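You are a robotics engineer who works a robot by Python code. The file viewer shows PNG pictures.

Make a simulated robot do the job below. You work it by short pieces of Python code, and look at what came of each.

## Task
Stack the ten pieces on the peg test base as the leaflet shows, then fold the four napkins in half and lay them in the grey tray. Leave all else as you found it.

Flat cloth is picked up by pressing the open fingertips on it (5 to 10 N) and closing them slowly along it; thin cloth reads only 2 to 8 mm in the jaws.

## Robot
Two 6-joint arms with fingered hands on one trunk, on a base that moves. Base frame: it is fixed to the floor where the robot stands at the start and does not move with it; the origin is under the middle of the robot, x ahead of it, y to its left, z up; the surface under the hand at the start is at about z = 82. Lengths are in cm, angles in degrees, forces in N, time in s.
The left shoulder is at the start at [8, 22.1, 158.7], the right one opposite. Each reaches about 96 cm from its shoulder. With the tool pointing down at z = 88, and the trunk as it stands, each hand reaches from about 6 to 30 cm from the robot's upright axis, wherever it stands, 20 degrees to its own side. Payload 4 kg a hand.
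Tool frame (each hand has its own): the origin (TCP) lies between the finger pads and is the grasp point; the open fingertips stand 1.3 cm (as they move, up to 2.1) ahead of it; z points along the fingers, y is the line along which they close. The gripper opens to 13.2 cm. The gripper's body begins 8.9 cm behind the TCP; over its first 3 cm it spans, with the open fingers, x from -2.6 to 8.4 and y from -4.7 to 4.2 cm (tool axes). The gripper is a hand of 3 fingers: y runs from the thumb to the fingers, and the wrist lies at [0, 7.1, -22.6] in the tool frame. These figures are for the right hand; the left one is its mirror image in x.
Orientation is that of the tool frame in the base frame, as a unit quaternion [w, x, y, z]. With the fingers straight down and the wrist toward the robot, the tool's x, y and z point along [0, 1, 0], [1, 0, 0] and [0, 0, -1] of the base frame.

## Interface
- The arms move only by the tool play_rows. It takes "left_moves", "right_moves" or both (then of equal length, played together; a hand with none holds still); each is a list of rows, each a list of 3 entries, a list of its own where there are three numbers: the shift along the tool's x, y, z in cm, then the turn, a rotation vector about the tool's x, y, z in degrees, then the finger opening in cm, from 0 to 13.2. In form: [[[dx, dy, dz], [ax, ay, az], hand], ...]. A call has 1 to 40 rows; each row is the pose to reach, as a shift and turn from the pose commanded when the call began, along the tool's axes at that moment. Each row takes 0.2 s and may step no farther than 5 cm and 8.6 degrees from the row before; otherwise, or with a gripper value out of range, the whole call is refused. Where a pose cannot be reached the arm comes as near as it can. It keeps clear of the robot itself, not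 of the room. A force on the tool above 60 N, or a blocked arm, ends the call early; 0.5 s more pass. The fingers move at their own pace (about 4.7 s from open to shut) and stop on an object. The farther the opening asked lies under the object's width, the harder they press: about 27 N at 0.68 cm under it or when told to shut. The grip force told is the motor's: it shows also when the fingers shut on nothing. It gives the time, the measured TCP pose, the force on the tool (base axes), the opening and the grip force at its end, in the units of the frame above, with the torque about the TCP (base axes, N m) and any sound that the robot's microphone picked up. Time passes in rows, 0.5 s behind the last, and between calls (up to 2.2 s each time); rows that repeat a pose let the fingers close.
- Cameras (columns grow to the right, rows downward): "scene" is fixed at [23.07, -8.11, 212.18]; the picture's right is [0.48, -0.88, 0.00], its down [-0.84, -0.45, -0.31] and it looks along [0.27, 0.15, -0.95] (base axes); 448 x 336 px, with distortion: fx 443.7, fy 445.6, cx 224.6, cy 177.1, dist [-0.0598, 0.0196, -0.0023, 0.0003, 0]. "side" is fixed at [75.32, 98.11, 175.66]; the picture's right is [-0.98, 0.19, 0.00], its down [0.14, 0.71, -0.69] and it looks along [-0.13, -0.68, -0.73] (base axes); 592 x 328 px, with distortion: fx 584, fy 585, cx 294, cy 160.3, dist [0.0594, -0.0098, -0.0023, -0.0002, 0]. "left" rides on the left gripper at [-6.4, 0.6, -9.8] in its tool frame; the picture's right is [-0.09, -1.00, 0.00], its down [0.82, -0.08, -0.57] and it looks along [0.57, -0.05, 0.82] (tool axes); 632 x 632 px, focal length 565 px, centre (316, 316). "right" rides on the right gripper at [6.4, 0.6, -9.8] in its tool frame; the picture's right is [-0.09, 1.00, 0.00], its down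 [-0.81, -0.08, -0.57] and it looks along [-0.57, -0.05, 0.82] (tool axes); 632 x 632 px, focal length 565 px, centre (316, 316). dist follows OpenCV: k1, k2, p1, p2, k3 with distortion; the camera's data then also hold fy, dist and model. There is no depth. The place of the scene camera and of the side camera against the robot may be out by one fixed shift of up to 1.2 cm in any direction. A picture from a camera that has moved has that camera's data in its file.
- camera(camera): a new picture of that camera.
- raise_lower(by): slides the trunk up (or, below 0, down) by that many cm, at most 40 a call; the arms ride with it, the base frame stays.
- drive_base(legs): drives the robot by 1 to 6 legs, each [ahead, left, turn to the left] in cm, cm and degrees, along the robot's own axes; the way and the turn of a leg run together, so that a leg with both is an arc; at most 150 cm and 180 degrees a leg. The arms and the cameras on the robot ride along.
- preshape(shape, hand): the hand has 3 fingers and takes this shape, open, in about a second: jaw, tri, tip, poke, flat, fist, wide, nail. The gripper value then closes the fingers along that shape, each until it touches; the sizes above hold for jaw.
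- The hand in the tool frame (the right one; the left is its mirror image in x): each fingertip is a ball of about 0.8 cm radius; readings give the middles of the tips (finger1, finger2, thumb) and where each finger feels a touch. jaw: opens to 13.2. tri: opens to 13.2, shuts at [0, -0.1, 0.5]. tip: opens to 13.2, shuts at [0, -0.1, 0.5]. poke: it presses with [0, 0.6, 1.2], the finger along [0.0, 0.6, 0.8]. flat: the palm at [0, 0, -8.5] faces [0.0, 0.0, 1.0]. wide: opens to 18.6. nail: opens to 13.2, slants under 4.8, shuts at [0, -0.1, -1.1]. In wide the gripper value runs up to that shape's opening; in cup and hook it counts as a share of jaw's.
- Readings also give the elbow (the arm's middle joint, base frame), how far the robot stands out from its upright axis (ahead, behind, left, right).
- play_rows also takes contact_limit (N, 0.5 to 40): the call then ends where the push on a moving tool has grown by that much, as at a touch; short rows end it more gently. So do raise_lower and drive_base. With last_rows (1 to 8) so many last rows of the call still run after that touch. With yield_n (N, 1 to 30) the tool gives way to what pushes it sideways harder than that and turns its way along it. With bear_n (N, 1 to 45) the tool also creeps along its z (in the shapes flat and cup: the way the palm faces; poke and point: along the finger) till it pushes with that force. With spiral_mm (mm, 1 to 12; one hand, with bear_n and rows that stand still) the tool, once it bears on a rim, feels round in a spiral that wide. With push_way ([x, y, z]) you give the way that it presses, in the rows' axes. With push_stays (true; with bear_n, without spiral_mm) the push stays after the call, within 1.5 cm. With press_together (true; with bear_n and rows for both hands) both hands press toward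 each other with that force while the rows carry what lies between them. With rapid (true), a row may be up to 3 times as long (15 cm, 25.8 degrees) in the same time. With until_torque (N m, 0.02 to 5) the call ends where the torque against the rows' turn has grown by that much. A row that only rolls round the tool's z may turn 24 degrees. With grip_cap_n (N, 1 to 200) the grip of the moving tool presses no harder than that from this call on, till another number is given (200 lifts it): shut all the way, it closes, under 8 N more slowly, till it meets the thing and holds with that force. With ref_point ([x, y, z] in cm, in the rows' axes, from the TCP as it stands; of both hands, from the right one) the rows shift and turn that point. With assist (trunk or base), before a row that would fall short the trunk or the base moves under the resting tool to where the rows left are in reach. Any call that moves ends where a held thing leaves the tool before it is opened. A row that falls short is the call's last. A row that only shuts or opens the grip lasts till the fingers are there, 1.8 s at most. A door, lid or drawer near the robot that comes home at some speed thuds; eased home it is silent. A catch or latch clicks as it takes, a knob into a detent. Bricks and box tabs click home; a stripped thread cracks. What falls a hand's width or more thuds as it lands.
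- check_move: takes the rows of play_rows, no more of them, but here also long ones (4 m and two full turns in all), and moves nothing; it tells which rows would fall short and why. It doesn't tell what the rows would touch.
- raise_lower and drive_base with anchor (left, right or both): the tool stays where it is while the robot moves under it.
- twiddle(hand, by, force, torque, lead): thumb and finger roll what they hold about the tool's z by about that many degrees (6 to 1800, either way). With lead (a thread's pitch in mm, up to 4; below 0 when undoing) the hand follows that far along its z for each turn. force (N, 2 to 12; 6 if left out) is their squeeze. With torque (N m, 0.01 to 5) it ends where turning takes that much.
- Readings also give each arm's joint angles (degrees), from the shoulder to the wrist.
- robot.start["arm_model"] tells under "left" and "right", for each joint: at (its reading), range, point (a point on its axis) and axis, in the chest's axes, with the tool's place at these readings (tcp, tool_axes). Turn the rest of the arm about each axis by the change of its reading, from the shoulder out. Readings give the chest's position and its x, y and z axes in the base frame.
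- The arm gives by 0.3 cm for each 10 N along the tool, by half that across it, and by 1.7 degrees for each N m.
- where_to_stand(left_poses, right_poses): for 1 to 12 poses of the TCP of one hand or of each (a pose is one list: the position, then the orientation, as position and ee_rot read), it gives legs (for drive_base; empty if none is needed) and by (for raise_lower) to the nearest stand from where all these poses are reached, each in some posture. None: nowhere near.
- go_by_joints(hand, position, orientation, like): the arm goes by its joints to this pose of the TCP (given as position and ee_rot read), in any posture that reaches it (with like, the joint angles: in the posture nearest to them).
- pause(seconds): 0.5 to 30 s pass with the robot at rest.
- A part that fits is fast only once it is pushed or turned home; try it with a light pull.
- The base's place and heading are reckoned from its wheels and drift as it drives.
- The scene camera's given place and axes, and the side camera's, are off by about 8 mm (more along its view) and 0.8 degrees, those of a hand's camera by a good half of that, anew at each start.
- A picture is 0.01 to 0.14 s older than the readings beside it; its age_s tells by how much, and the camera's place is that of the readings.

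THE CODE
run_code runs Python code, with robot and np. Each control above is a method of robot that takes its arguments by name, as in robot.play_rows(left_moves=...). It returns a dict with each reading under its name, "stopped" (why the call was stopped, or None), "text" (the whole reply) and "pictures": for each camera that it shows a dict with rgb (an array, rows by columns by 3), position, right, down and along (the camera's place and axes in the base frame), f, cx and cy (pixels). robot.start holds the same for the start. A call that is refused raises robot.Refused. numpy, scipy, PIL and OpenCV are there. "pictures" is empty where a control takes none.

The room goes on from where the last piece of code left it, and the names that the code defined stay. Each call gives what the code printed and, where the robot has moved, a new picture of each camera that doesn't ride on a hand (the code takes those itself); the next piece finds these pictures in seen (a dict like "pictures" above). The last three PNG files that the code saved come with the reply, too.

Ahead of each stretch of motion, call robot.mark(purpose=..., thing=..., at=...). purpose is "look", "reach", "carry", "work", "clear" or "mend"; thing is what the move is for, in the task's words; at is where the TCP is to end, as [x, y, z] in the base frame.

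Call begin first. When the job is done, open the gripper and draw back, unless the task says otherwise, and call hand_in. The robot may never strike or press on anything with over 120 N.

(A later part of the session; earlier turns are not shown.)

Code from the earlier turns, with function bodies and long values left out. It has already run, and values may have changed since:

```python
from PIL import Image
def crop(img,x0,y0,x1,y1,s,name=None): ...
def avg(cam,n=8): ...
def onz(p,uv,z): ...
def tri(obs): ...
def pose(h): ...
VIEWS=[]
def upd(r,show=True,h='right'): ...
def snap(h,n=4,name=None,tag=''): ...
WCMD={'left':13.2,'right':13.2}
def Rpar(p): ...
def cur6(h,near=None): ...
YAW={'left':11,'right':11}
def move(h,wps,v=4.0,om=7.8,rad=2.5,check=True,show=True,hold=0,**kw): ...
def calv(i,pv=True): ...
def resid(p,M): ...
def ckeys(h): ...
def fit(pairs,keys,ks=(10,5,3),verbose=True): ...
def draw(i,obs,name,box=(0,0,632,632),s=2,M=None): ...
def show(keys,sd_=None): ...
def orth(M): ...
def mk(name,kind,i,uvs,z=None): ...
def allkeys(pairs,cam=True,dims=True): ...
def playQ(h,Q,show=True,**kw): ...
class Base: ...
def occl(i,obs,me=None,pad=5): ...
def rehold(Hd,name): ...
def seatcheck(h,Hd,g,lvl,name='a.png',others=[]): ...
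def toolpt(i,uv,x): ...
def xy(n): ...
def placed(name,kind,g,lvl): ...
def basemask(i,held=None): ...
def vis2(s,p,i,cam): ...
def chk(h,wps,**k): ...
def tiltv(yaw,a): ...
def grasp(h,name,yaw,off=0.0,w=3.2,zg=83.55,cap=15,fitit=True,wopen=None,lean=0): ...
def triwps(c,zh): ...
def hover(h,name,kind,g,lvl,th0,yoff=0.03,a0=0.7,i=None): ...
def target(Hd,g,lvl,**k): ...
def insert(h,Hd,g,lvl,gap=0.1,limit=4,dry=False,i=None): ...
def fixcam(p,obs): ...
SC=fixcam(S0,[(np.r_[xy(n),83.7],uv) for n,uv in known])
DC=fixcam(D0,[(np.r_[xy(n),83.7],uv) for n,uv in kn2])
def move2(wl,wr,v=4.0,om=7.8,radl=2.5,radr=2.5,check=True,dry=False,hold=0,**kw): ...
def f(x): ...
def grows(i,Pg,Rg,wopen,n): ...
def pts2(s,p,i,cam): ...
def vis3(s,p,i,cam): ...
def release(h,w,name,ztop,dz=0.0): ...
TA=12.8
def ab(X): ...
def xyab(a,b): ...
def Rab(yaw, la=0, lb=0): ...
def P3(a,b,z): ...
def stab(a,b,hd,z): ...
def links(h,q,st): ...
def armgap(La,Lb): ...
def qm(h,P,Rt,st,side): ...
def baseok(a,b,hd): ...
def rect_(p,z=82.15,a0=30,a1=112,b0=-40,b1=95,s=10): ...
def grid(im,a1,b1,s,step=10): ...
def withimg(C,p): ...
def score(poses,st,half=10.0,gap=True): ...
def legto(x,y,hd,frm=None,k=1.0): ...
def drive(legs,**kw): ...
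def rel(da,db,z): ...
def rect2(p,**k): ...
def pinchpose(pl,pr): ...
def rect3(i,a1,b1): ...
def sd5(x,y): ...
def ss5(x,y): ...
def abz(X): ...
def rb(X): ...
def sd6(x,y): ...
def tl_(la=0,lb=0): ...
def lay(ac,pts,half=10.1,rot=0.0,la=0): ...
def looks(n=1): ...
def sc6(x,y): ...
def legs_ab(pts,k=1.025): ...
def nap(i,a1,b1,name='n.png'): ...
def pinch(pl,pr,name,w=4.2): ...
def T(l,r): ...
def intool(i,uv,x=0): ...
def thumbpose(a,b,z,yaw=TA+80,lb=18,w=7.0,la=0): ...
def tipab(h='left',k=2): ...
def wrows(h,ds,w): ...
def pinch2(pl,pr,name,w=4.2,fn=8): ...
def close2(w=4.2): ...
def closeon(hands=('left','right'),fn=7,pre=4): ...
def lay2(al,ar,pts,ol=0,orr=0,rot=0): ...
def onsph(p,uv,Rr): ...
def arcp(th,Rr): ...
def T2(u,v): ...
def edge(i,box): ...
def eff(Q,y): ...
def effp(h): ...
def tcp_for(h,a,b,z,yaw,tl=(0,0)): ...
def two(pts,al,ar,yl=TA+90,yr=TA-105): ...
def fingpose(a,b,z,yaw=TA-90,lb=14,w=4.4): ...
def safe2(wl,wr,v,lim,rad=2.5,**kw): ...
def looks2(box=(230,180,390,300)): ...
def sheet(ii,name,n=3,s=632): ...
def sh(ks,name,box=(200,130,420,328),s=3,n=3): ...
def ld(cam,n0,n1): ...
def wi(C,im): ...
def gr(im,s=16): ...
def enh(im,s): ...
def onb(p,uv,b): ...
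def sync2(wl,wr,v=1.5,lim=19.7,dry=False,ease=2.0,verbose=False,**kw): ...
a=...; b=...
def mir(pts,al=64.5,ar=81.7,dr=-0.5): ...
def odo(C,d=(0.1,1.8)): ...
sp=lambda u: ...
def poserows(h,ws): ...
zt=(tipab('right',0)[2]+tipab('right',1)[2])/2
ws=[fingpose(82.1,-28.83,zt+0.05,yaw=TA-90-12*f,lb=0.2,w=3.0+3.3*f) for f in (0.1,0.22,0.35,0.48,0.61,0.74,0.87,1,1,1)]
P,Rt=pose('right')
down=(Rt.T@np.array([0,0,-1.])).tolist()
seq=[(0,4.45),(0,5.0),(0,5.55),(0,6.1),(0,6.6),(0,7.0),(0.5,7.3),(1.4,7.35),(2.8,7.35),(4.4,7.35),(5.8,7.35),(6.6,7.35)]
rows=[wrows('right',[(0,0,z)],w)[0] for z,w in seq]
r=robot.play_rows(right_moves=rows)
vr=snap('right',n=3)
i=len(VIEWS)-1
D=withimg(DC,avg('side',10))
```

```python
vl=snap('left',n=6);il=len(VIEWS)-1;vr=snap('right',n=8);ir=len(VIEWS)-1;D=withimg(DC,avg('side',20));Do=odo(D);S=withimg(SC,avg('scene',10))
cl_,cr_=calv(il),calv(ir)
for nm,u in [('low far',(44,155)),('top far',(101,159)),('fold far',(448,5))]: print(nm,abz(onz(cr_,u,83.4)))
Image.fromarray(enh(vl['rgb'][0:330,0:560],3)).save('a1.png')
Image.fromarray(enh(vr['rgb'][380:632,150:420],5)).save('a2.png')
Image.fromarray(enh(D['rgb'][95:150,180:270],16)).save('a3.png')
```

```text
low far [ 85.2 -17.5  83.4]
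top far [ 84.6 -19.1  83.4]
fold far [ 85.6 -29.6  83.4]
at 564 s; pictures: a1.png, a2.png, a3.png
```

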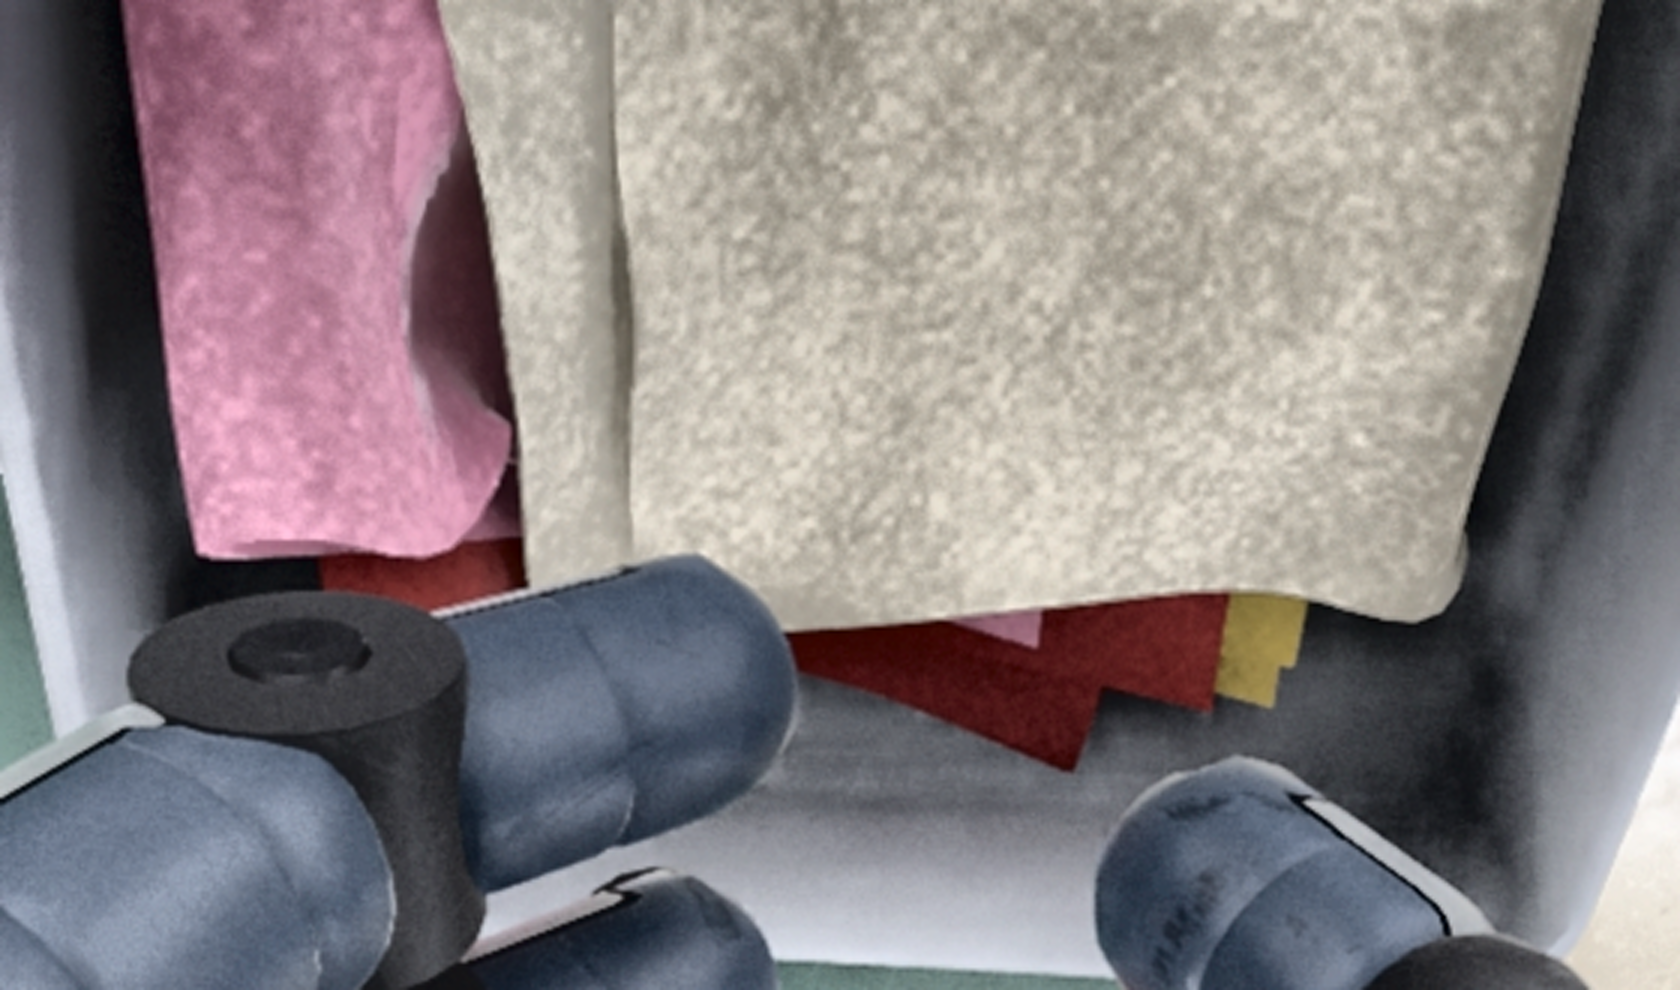

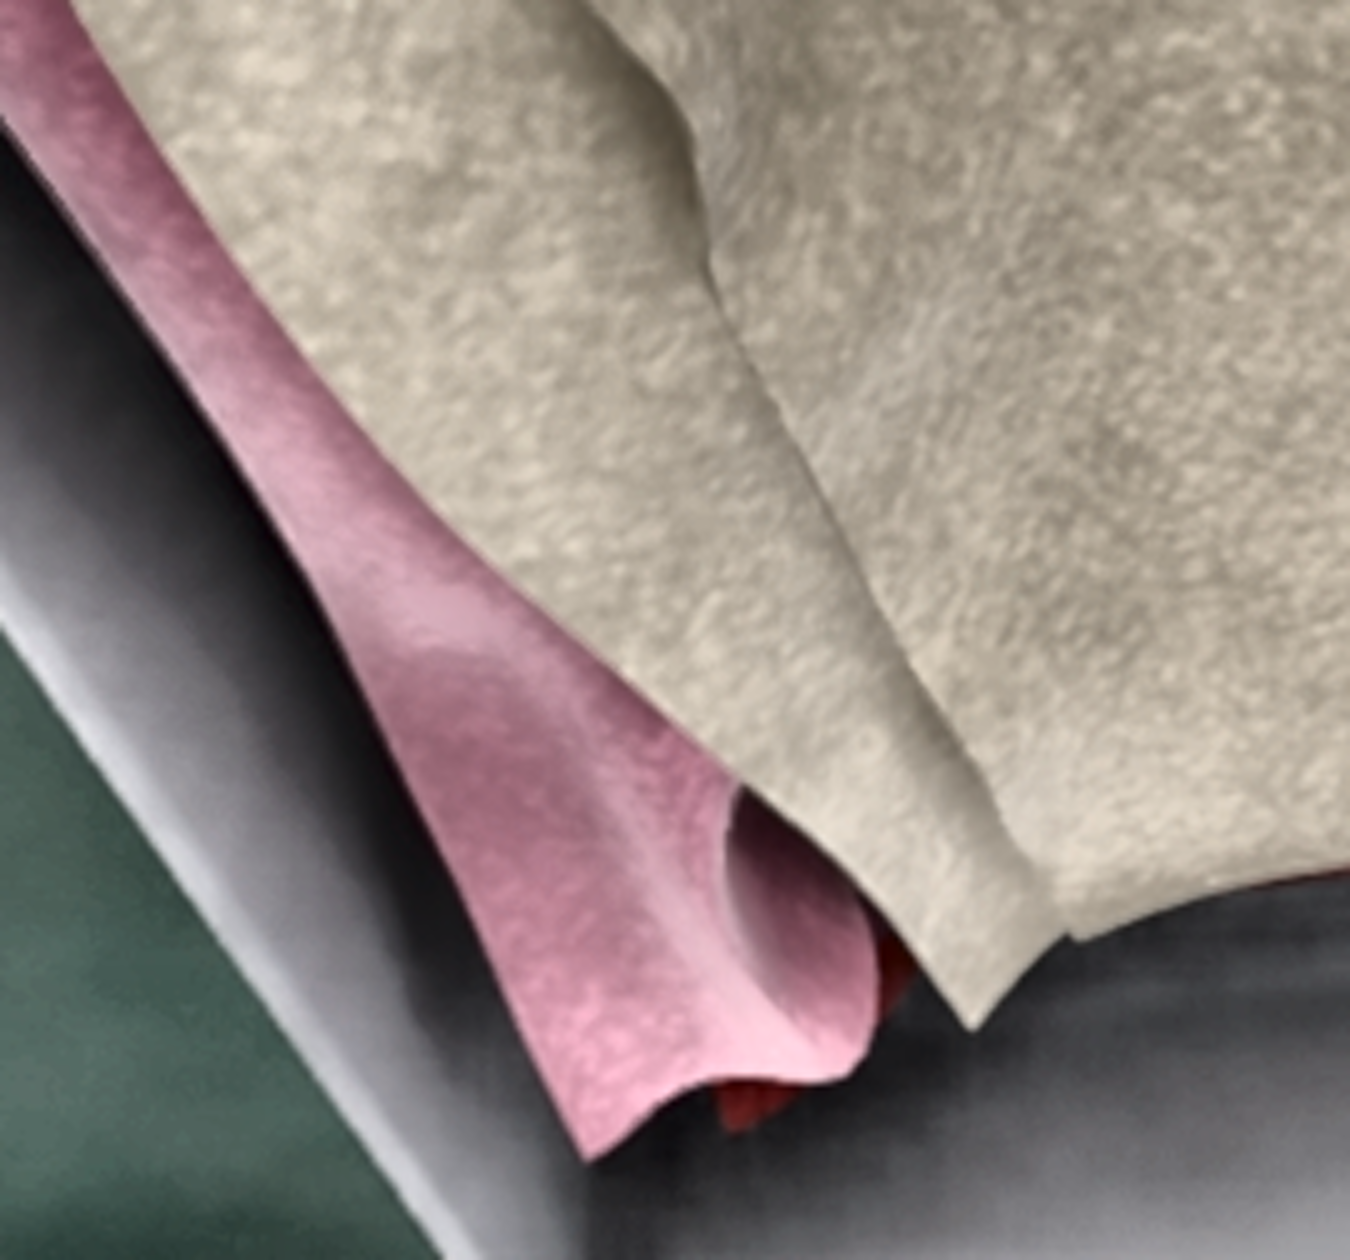

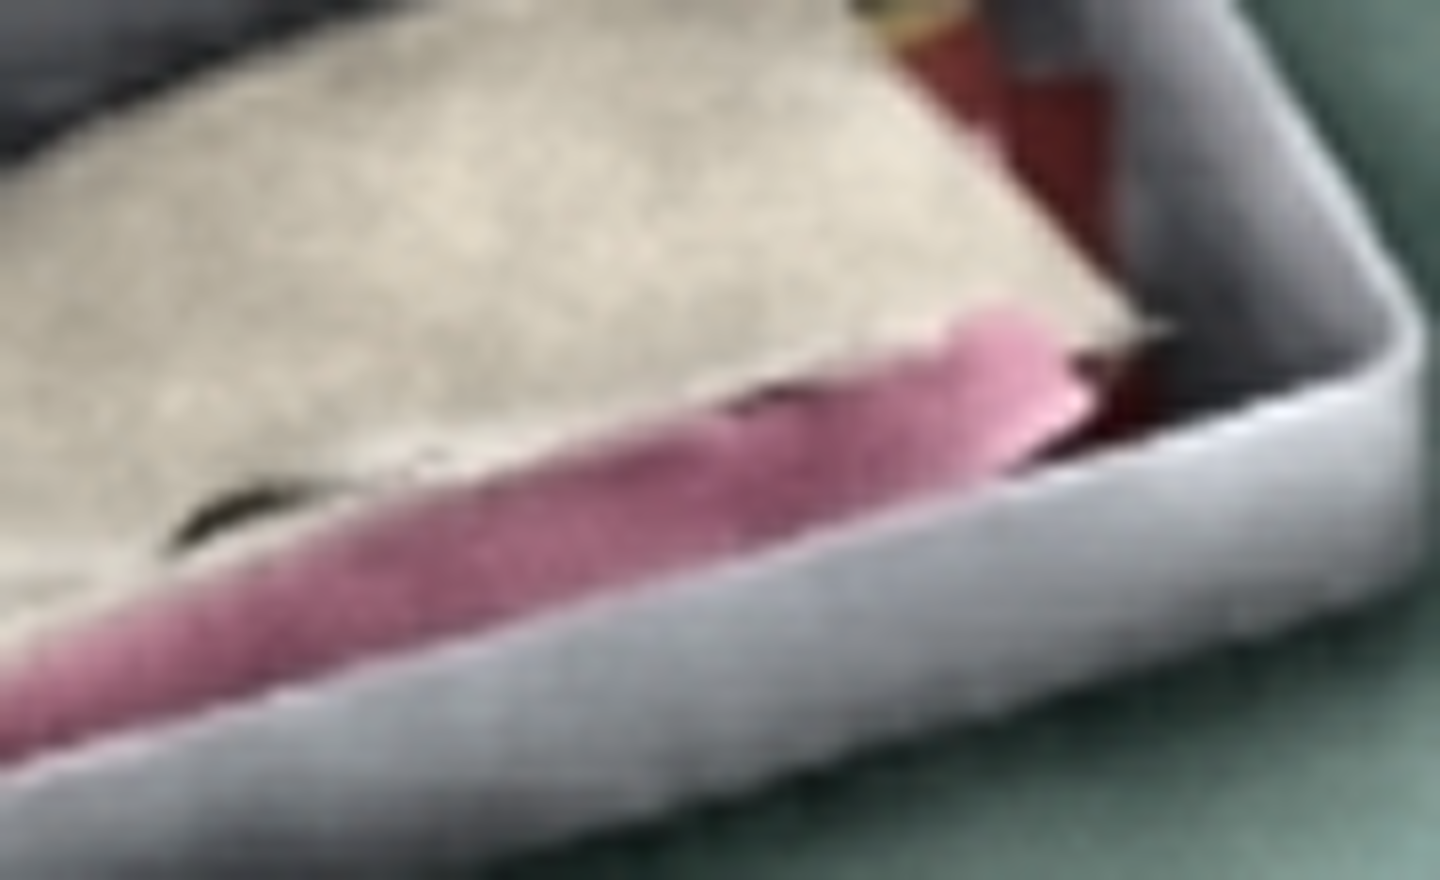

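```python
L=lambda u:(u[0]/3,u[1]/3);Rr=lambda u:(150+u[0]/5,380+u[1]/5);Ds=lambda u:(180+u[0]/16,95+u[1]/16)
for nm,obs in [('pink fold near end',[(cl_,L((200,557))),(cr_,Rr((587,1162))),(Do,Ds((1097,400)))]),
               ('pink crest near end',[(cl_,L((430,557))),(cr_,Rr((850,1075))),(Do,Ds((1050,325)))]),
               ('pink crest',[(cl_,L((508,430))),(Do,Ds((985,305)))]),
               ('beige low near',[(cr_,Rr((973,1030))),(Do,Ds((1175,328)))]),
               ('beige top near',[(cr_,Rr((1080,940))),(Do,Ds((1125,305)))]),
               ('beige fold near',[(cl_,L((1430,620))),(cr_,(571,524))]),
               ('red corner',[(cl_,L((1075,770))),(cr_,(484,556))]),('red corner2',[(cl_,L((1212,712))),(cr_,(515,546))])]:
    X,e=tri(obs);print(nm,abz(X),np.round(e,2))
for u in [(500,490),(700,420),(300,560),(100,630)]: print(u,[abz(onb(Do,Ds(u),b)).tolist() for b in (-18,-19)])
kw=dict(z=83.6,a0=57,a1=91,b0=-36,b1=-14,s=28)
Image.fromarray(np.hstack([gr(rect_(cr_,**kw),28),gr(rect_(cl_,**kw),28),gr(rect_(odo(S),**kw),28)])).save('a3.png')
```

```text
pink fold near end [ 63.2 -16.9  86.2] [0.05 0.1  0.06]
pink crest near end [ 63.  -19.3  85.6] [0.09 0.08 0.05]
pink crest [ 64.1 -20.1  85.5] [0.4 0.4]
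beige low near [ 60.9 -20.1  84.1] [0.05 0.05]
beige top near [ 61.2 -21.4  83.5] [0.1 0.1]
beige fold near [ 61.9 -31.7  83.3] [0.03 0.03]
red corner [ 58.9 -27.4  82.5] [0.04 0.04]
red corner2 [ 60.2 -29.   83. ] [0.08 0.08]
(500, 490) [[71.6, -18.0, 86.8], [71.4, -19.0, 85.8]]
(700, 420) [[68.7, -18.0, 87.0], [68.4, -19.0, 86.1]]
(300, 560) [[74.5, -18.0, 86.6], [74.3, -19.0, 85.6]]
(100, 630) [[77.4, -18.0, 86.4], [77.2, -19.0, 85.4]]
at 564 s; pictures: a3.png
```

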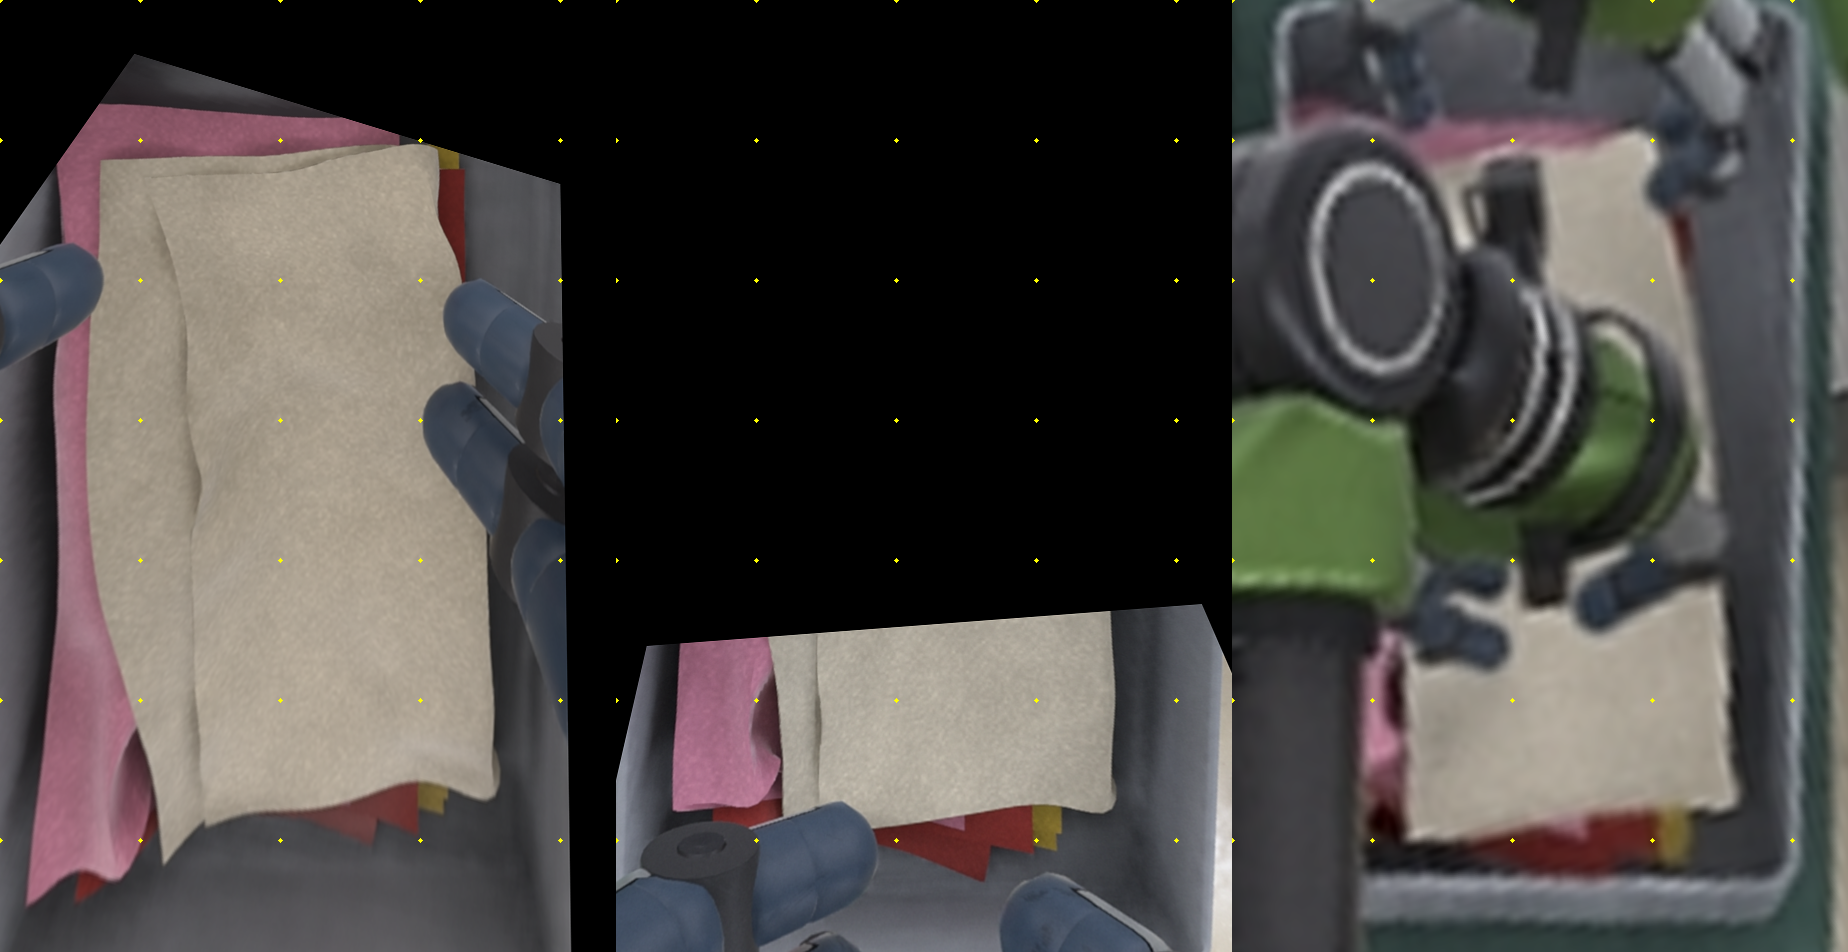

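```python
robot.mark(purpose='work',thing='pink napkin',at=np.array(thumbpose(65.2,-18.3,83.7,yaw=TA+88,lb=8,w=7)[0]).tolist())
pr=np.array(abz(pose('right')[0]))
wl=[thumbpose(65.2,-20.0,92.5,yaw=TA+88,lb=4,w=6.5),thumbpose(65.2,-18.3,88.5,yaw=TA+88,lb=8,w=7),thumbpose(65.2,-18.3,87.3,yaw=TA+88,lb=8,w=7)]
wr=[(P3(82.6,-25.6,95),TA-98,7.35,tl_(0,0)),(P3(81.3,-27,100),TA-92,7.35,tl_(0,0)),(P3(81,-27.3,101),TA-90,7.35,tl_(0,0))]
r=sync2(wl,wr,1.2,lim=99)
print(tipab('left',0),tipab('left',1),tipab('left',2))
vl=snap('left',n=2);vr=snap('right',n=2)
Image.fromarray(np.hstack([vl['rgb'],vr['rgb']])).save('r1.png')
```

```text
15 every row is in reach [18.4 18.4 18.4 18.5 18.8 19.  19.4 19.8 20.2 20.8 21.5 22.4 23.3 23.9 24.1]
t 567.8 left [66.79  0.85 88.35] yaw 100.89 tilt [-1.99  7.62] F [-0.6, -1.2, 0.1] w 6.88 g 0.0 stop None base [18.39, -33.15, 41.2] chest 142.15
    ["left joints allow a turn about the tool's z of: [80.0, -80.0]", "right joints allow a turn about the tool's z of: [50.0, -30.0]"]
t 567.8 right [ 85.03  -8.66 100.93] yaw -77.48 tilt [0.1  0.13] F [0.6, 0.2, -0.1] w 7.24 g 0.0 stop None base [18.39, -33.15, 41.2] chest 142.15
    ["left joints allow a turn about the tool's z of: [80.0, -80.0]", "right joints allow a turn about the tool's z of: [50.0, -30.0]"]
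[66.69 -9.75 88.51] [64.21 -9.72 88.43] [ 65.18 -18.27  87.33]
at 568 s; pictures: scene, side, r1.png
```

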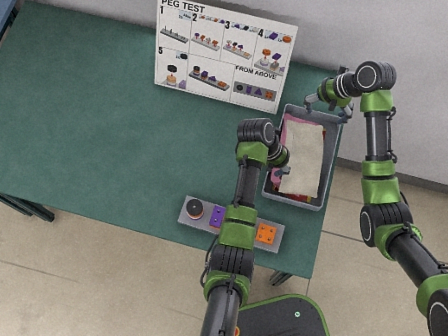

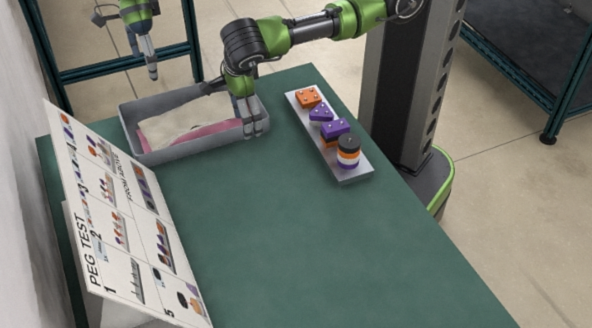

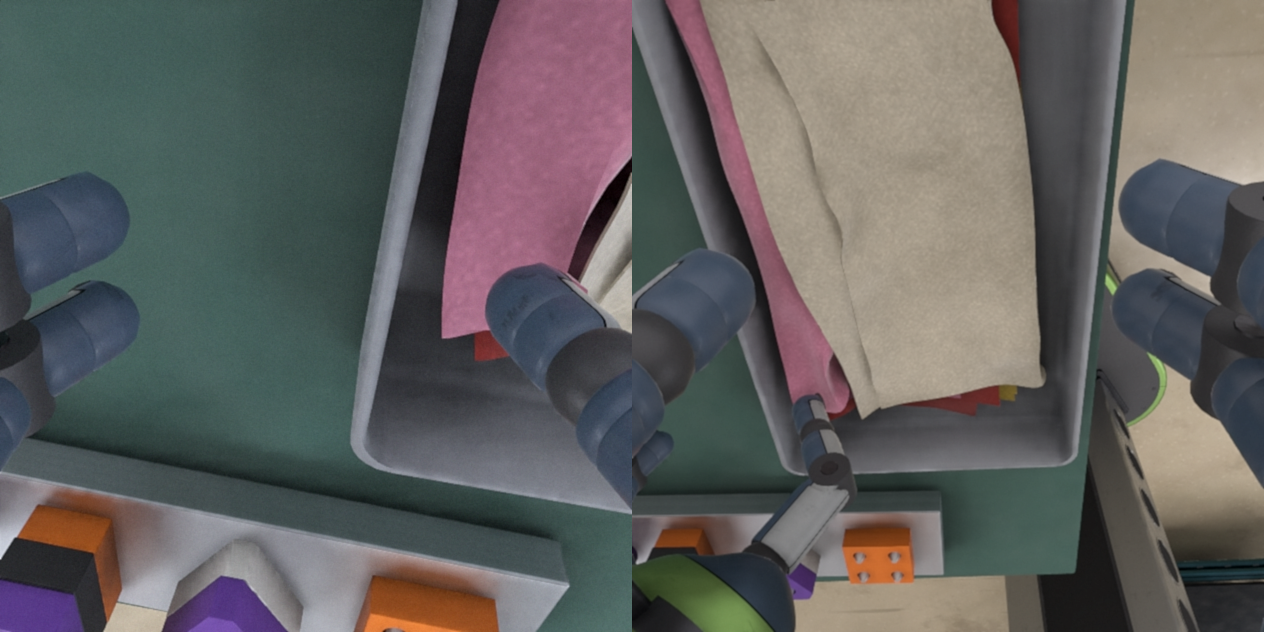

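```python
rows=wrows('left',[(0,0,-z) for z in (0.5,1.0,1.5,2.0,2.5,2.9,3.2,3.45,3.65,3.8,3.95,4.1)],7.0)
r=robot.play_rows(left_moves=rows,contact_limit=4);upd(r,True,'left');print(tipab('left',2))
v1=snap('left',n=1);v2=snap('right',n=1)
r=robot.play_rows(left_moves=wrows('left',[(0,0,z) for z in (0.4,1.3,2.6,3.9,4.8,5.2)],7.0));upd(r,True,'left');WCMD['left']=7.0;YAW['left']=cur6('left')[3]
vl=snap('left',n=2);vr=snap('right',n=2);il=len(VIEWS)-2
Image.fromarray(np.vstack([np.hstack([v1['rgb'],v2['rgb']]),np.hstack([vl['rgb'],vr['rgb']])])).save('r1.png')
D=withimg(DC,avg('side',10));Image.fromarray(enh(D['rgb'][70:175,110:280],8)).save('l1.png')
```

```text
t 570.6 left [66.83  0.88 84.74] yaw 100.78 tilt [-1.96  7.4 ] F [0.3, -0.8, 2.1] w 6.95 g 0.1 stop stopped in row 12 (left hand): the force on the tool changed by as much as was asked; the commanded pose now lies on the row's line, as far along as the tool got base [18.39, -33.15, 41.2] chest 142.14
    ["left joints allow a turn about the tool's z of: [40.0, -80.0]", "stopped in row 12 (left hand): the force on the tool changed by as much as was asked; the commanded pose now lies on the row's line, as far along as the tool got"]
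[ 65.22 -18.25  83.74]
t 572.3 left [66.77  0.8  89.9 ] yaw 100.90 tilt [-1.88  7.63] F [0.1, -1.1, -0.9] w 6.95 g 0.0 stop None base [18.39, -33.15, 41.2] chest 142.15
    ["left joints allow a turn about the tool's z of: [40.0, -80.0]"]
at 572 s; pictures: scene, side, r1.png, l1.png
```

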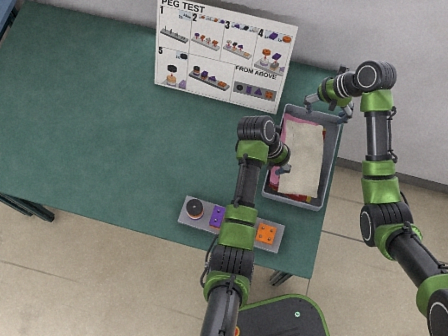

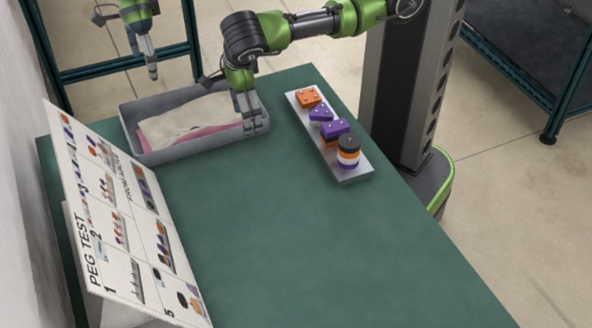

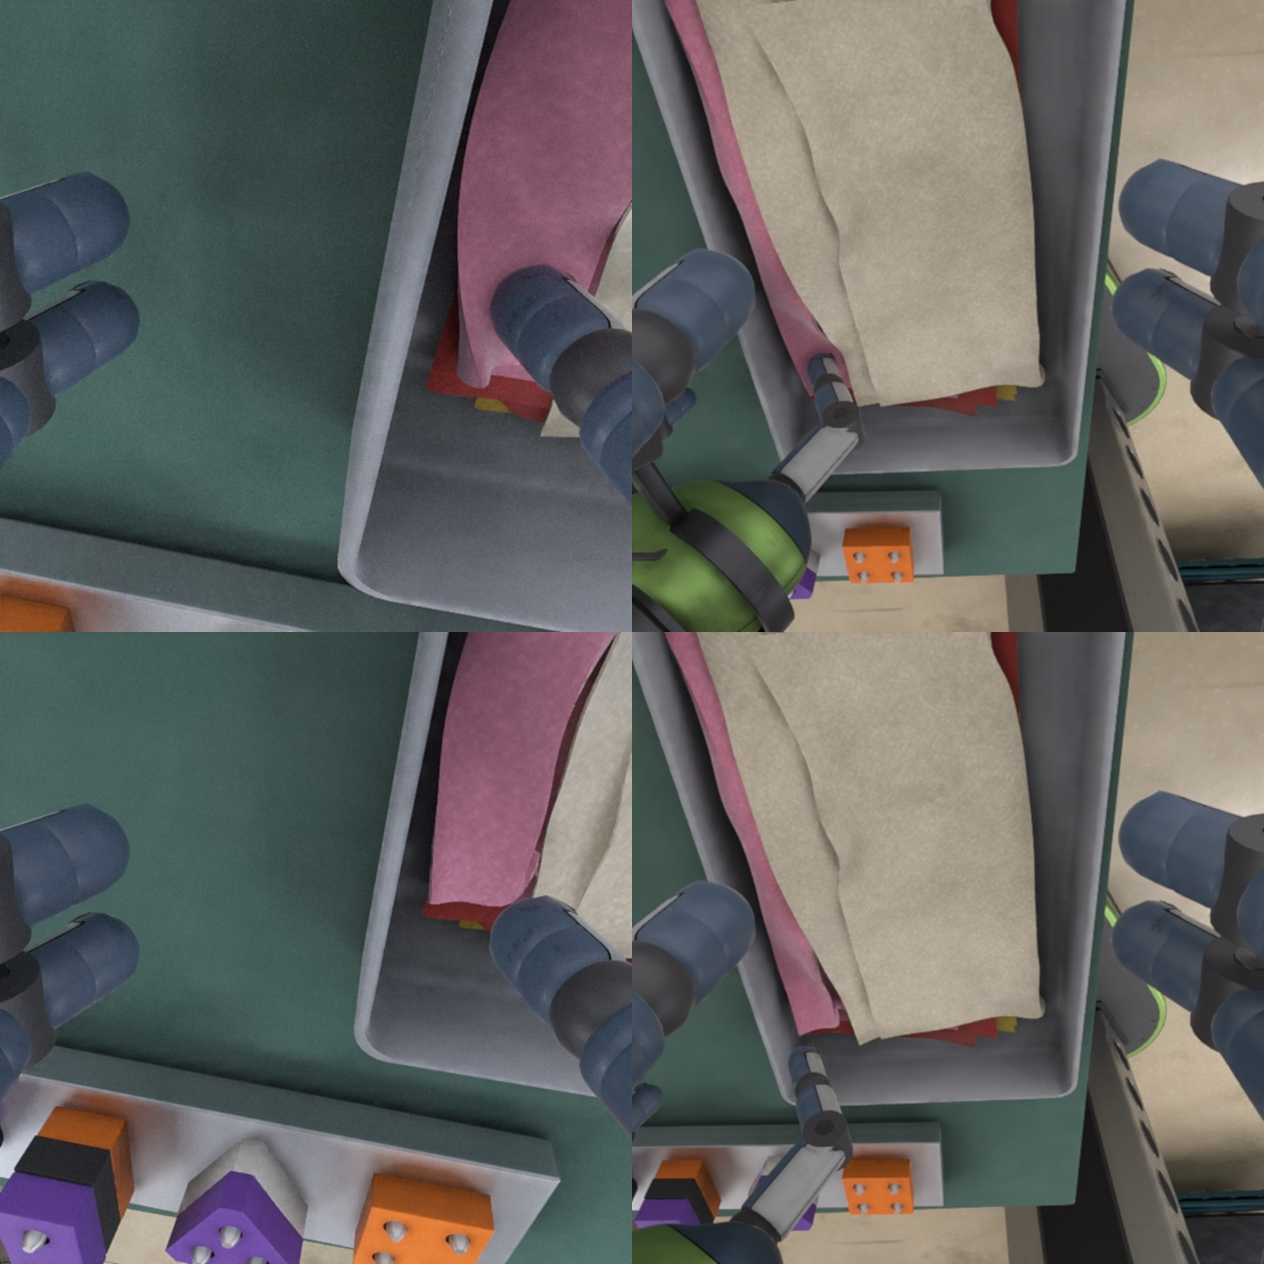

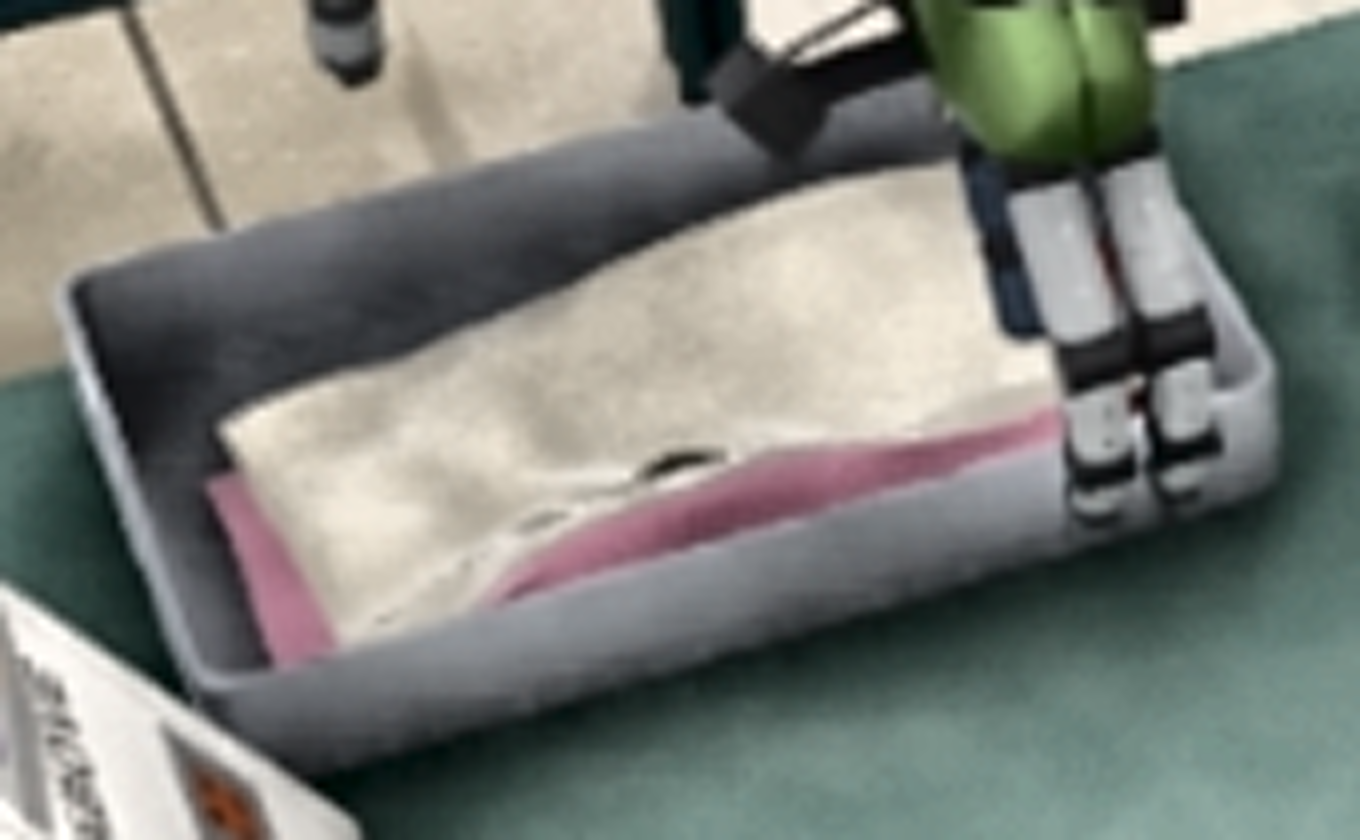

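```python
robot.mark(purpose='work',thing='pink napkin',at=np.array(thumbpose(73.8,-18.0,83.7,yaw=TA+88,lb=8,w=7)[0]).tolist())
r=move('left',[thumbpose(73.8,-18.0,89.0,yaw=TA+88,lb=8,w=7),thumbpose(73.8,-18.0,87.0,yaw=TA+88,lb=8,w=7)],v=1.6,rad=1.5)
print(tipab('left',2));z0=tipab('left',2)[2]
rows=wrows('left',[(0,0,-z) for z in list(np.linspace(0.5,z0-84.3,5))+[z0-84.05,z0-83.85,z0-83.7,z0-83.55,z0-83.4]],7.0)
r=robot.play_rows(left_moves=rows,contact_limit=4);upd(r,True,'left');print(tipab('left',2))
v1=snap('left',n=1);v2=snap('right',n=1)
r=robot.play_rows(left_moves=wrows('left',[(0,0,z) for z in (0.4,1.3,2.8,4.6,6.4,8,9,9.4)],7.0));upd(r,True,'left');WCMD['left']=7.0;YAW['left']=cur6('left')[3]
vl=snap('left',n=3);vr=snap('right',n=3);il=len(VIEWS)-2
Image.fromarray(np.vstack([np.hstack([v1['rgb'],v2['rgb']]),np.hstack([vl['rgb'],vr['rgb']])])).save('r1.png')
D=withimg(DC,avg('side',10));Image.fromarray(enh(D['rgb'][70:175,110:280],8)).save('l1.png')
```

```text
Traceback (most recent call last):
  File "code217", line 3, in <module>
    r=move('left',[thumbpose(73.8,-18.0,89.0,yaw=TA+88,lb=8,w=7),thumbpose(73.8,-18.0,87.0,yaw=TA+88,lb=8,w=7)],v=1.6,rad=1.5)
  File "code10", line 43, in move
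    if 'fall short' in t: raise Exception(t)
                          ^^^^^^^^^^^^^^^^^^
Exception: left hand would fall short: row 7, 8, 9 (row 7: the arm is stretched; short by 1.0 cm and 0.0 degrees; the last pose is in reach with the trunk moved by -5.0 cm; with assist the robot looks for a place from which the rows are in reach)
at 572 s; pictures: scene, side
```

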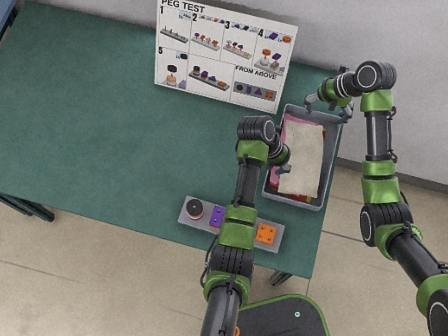

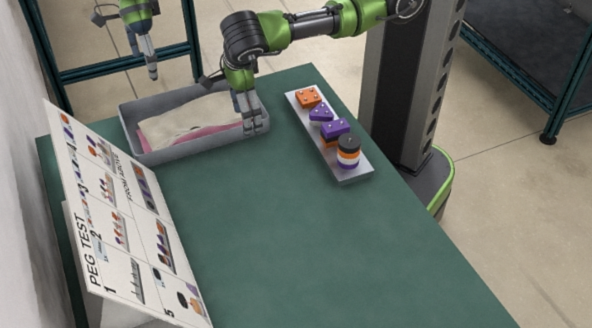

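```python
best=None
for la in (12,-12):
    w=thumbpose(73.5,-18.0,83.4,yaw=TA+103,lb=8,w=7,la=la);Rt=Rpar(np.r_[0,0,0,w[1],w[3],7])
    t=robot.check_move(left_moves=poserows('left',[w]))['text'].split('\n')[0];print(la,abz(w[0]+Rt@np.array([0,7.1,-22.6])),t)
    if 'fall short' not in t: best=la
assert best is not None
tp=lambda z:thumbpose(73.5,-18.0,z,yaw=TA+103,lb=8,w=7,la=best)
r=move('left',[tp(89.0),tp(87.0)],v=1.6,om=5,rad=1.5)
print(tipab('left',0),tipab('left',1),tipab('left',2));z0=tipab('left',2)[2]
rows=wrows('left',[(0,0,-z) for z in list(np.linspace(0.5,z0-84.3,5))+[z0-84.05,z0-83.85,z0-83.7,z0-83.55,z0-83.4]],7.0)
r=robot.play_rows(left_moves=rows,contact_limit=4);upd(r,True,'left');print(tipab('left',2))
v1=snap('left',n=1);v2=snap('right',n=1)
r=robot.play_rows(left_moves=wrows('left',[(0,0,z) for z in (0.4,1.3,2.8,4.6,6.4,8,9,9.4)],7.0));upd(r,True,'left');WCMD['left']=7.0;YAW['left']=cur6('left')[3]
vl=snap('left',n=3);vr=snap('right',n=3);il=len(VIEWS)-2
Image.fromarray(np.vstack([np.hstack([v1['rgb'],v2['rgb']]),np.hstack([vl['rgb'],vr['rgb']])])).save('r1.png')
D=withimg(DC,avg('side',10));Image.fromarray(enh(D['rgb'][70:175,110:280],8)).save('l1.png')
```

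```text
12 [ 66.  -10.  106.7] every row is in reach
-12 [ 75.9 -10.1 107.8] left hand would fall short: row 1 (row 1: the arm is stretched; short by 3.6 cm and 7.0 degrees; the last pose is in reach with the trunk moved by -15.0 cm; with assist the robot looks for a place from which the rows are in reach)
t 574.3 left [73.66  2.59 87.81] yaw 116.38 tilt [ 9.7  10.61] F [0.5, -0.8, 0.2] w 6.95 g 0.1 stop None base [18.39, -33.15, 41.2] chest 142.15
    ["left joints allow a turn about the tool's z of: [60.0, -60.0]"]
[72.67 -9.38 88.1 ] [70.35 -9.93 87.42] [ 73.58 -18.07  86.95]
t 576.3 left [73.74  2.62 85.16] yaw 116.26 tilt [ 9.74 10.5 ] F [0.2, -0.5, -0.5] w 6.84 g 0.0 stop stopped in row 8 (left hand): the force on the tool changed by as much as was asked; the commanded pose now lies on the row's line, as far along as the tool got base [18.39, -33.15, 41.2] chest 142.14
    ["left joints allow a turn about the tool's z of: [40.0, -60.0]", "stopped in row 8 (left hand): the force on the tool changed by as much as was asked; the commanded pose now lies on the row's line, as far along as the tool got"]
[ 73.56 -17.95  84.41]
t 578.4 left [73.69  2.54 94.65] yaw 116.26 tilt [ 9.74 10.5 ] F [-0.3, -0.6, -0.6] w 6.88 g 0.1 stop None base [18.39, -33.15, 41.2] chest 142.15
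    ["left joints allow a turn about the tool's z of: [280.0, -70.0]"]
at 578 s; pictures: scene, side, r1.png, l1.png
```

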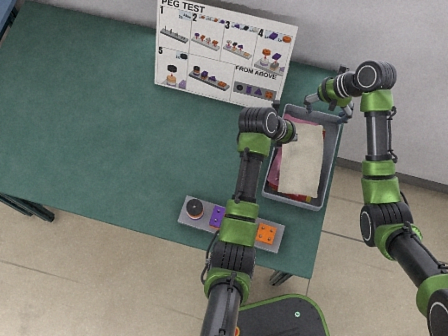

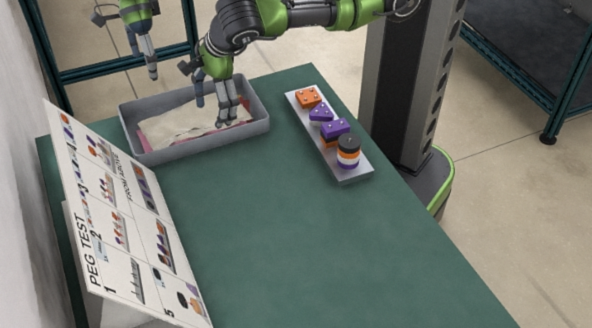

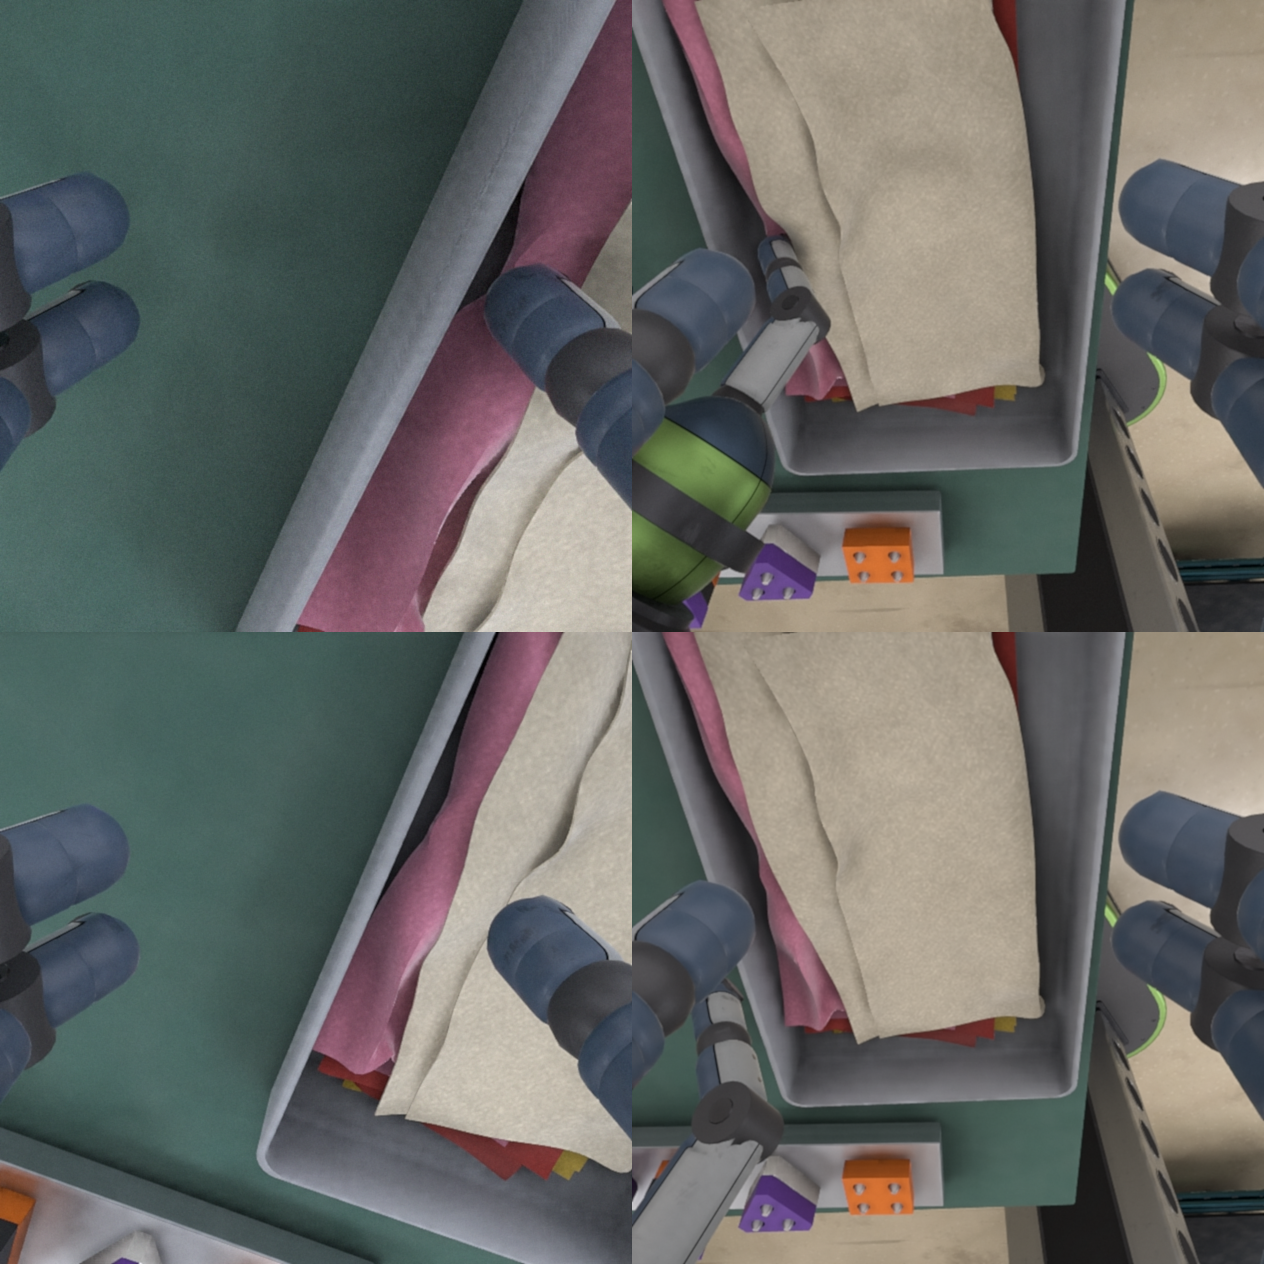

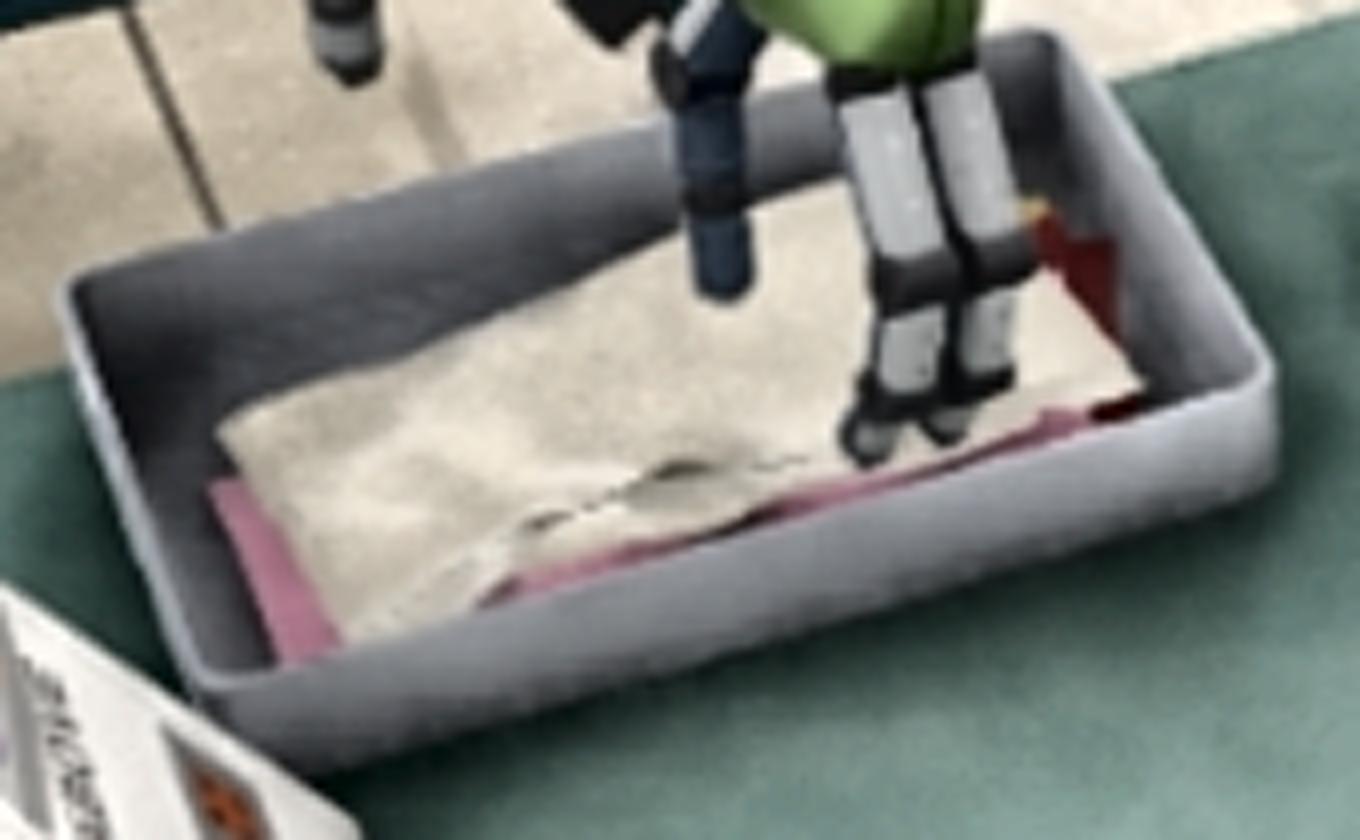

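```python
robot.mark(purpose='clear',thing='napkins in the grey tray',at=P3(52,-8,110).tolist())
wl=[(P3(68,-12,104),TA+98,9.5,tl_(6,4)),(P3(52,-8,110),TA+85,13.2,tl_(0,0))]
wr=[(P3(74,-33,106),TA-85,9.5,tl_(0,0)),(P3(58,-44,110),TA-70,13.2,tl_(0,0))]
r=sync2(wl,wr,2.6,lim=999)
robot.pause(seconds=2)
S=withimg(SC,avg('scene',10));D=withimg(DC,avg('side',12));vl=snap('left',n=3);vr=snap('right',n=3)
Image.fromarray(np.vstack([np.array(crop(D['rgb'],0,0,592,328,3)),np.pad(np.array(crop(S['rgb'],0,0,448,336,3)),((0,0),(0,432),(0,0)))])).save('full.png')
a=np.array(crop(D['rgb'],105,65,385,195,5));b=np.array(crop(S['rgb'],250,90,360,220,5));Image.fromarray(np.hstack([a,b])).save('d6.png')
Image.fromarray(np.hstack([vl['rgb'],vr['rgb']])).save('r1.png')
```

```text
14 left hand would fall short: row 8, 9, 10, 11, 12, 13, 14 (row 8: joint 5 at its end (1 is at the shoulder); short by 1.1 cm and 1.0 degrees; no clear posture reaches the last pose from here; it does with the base 7.1 cm ahead and 7.1 to the left and the trunk moved by 15.0; with assist the robot looks for a place from which the rows are in reach)
right hand would fall short: row 6, 7, 8, 9, 10, 11, 12, 13, 14 (row 6: joint 5 at its end (1 is at the shoulder); short by 1.0 cm and 1.0 degrees; no clear posture reaches the last pose from here; it does with the base -7.1 cm ahead and -7.1 to the left and the trunk moved by 15.0; with assist the robot looks for a place from which the rows are in reach) [17.1 17.6 18.6 20.  21.5 23.1 24.8 26.6 28.5 30.5 32.5 34.5 35.9 36.3]
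Traceback (most recent call last):
  File "code219", line 5, in <module>
    r=sync2(wl,wr,2.6,lim=999)
  File "code191", line 18, in sync2
    assert 'fall short' not in tx and ds.max()<lim and N<=40
           ^^^^^^^^^^^^^^^^^^^^^^^^^^^^^^^^^^^^^^^^^^^^^^^^^
AssertionError
at 578 s; pictures: scene, side
```

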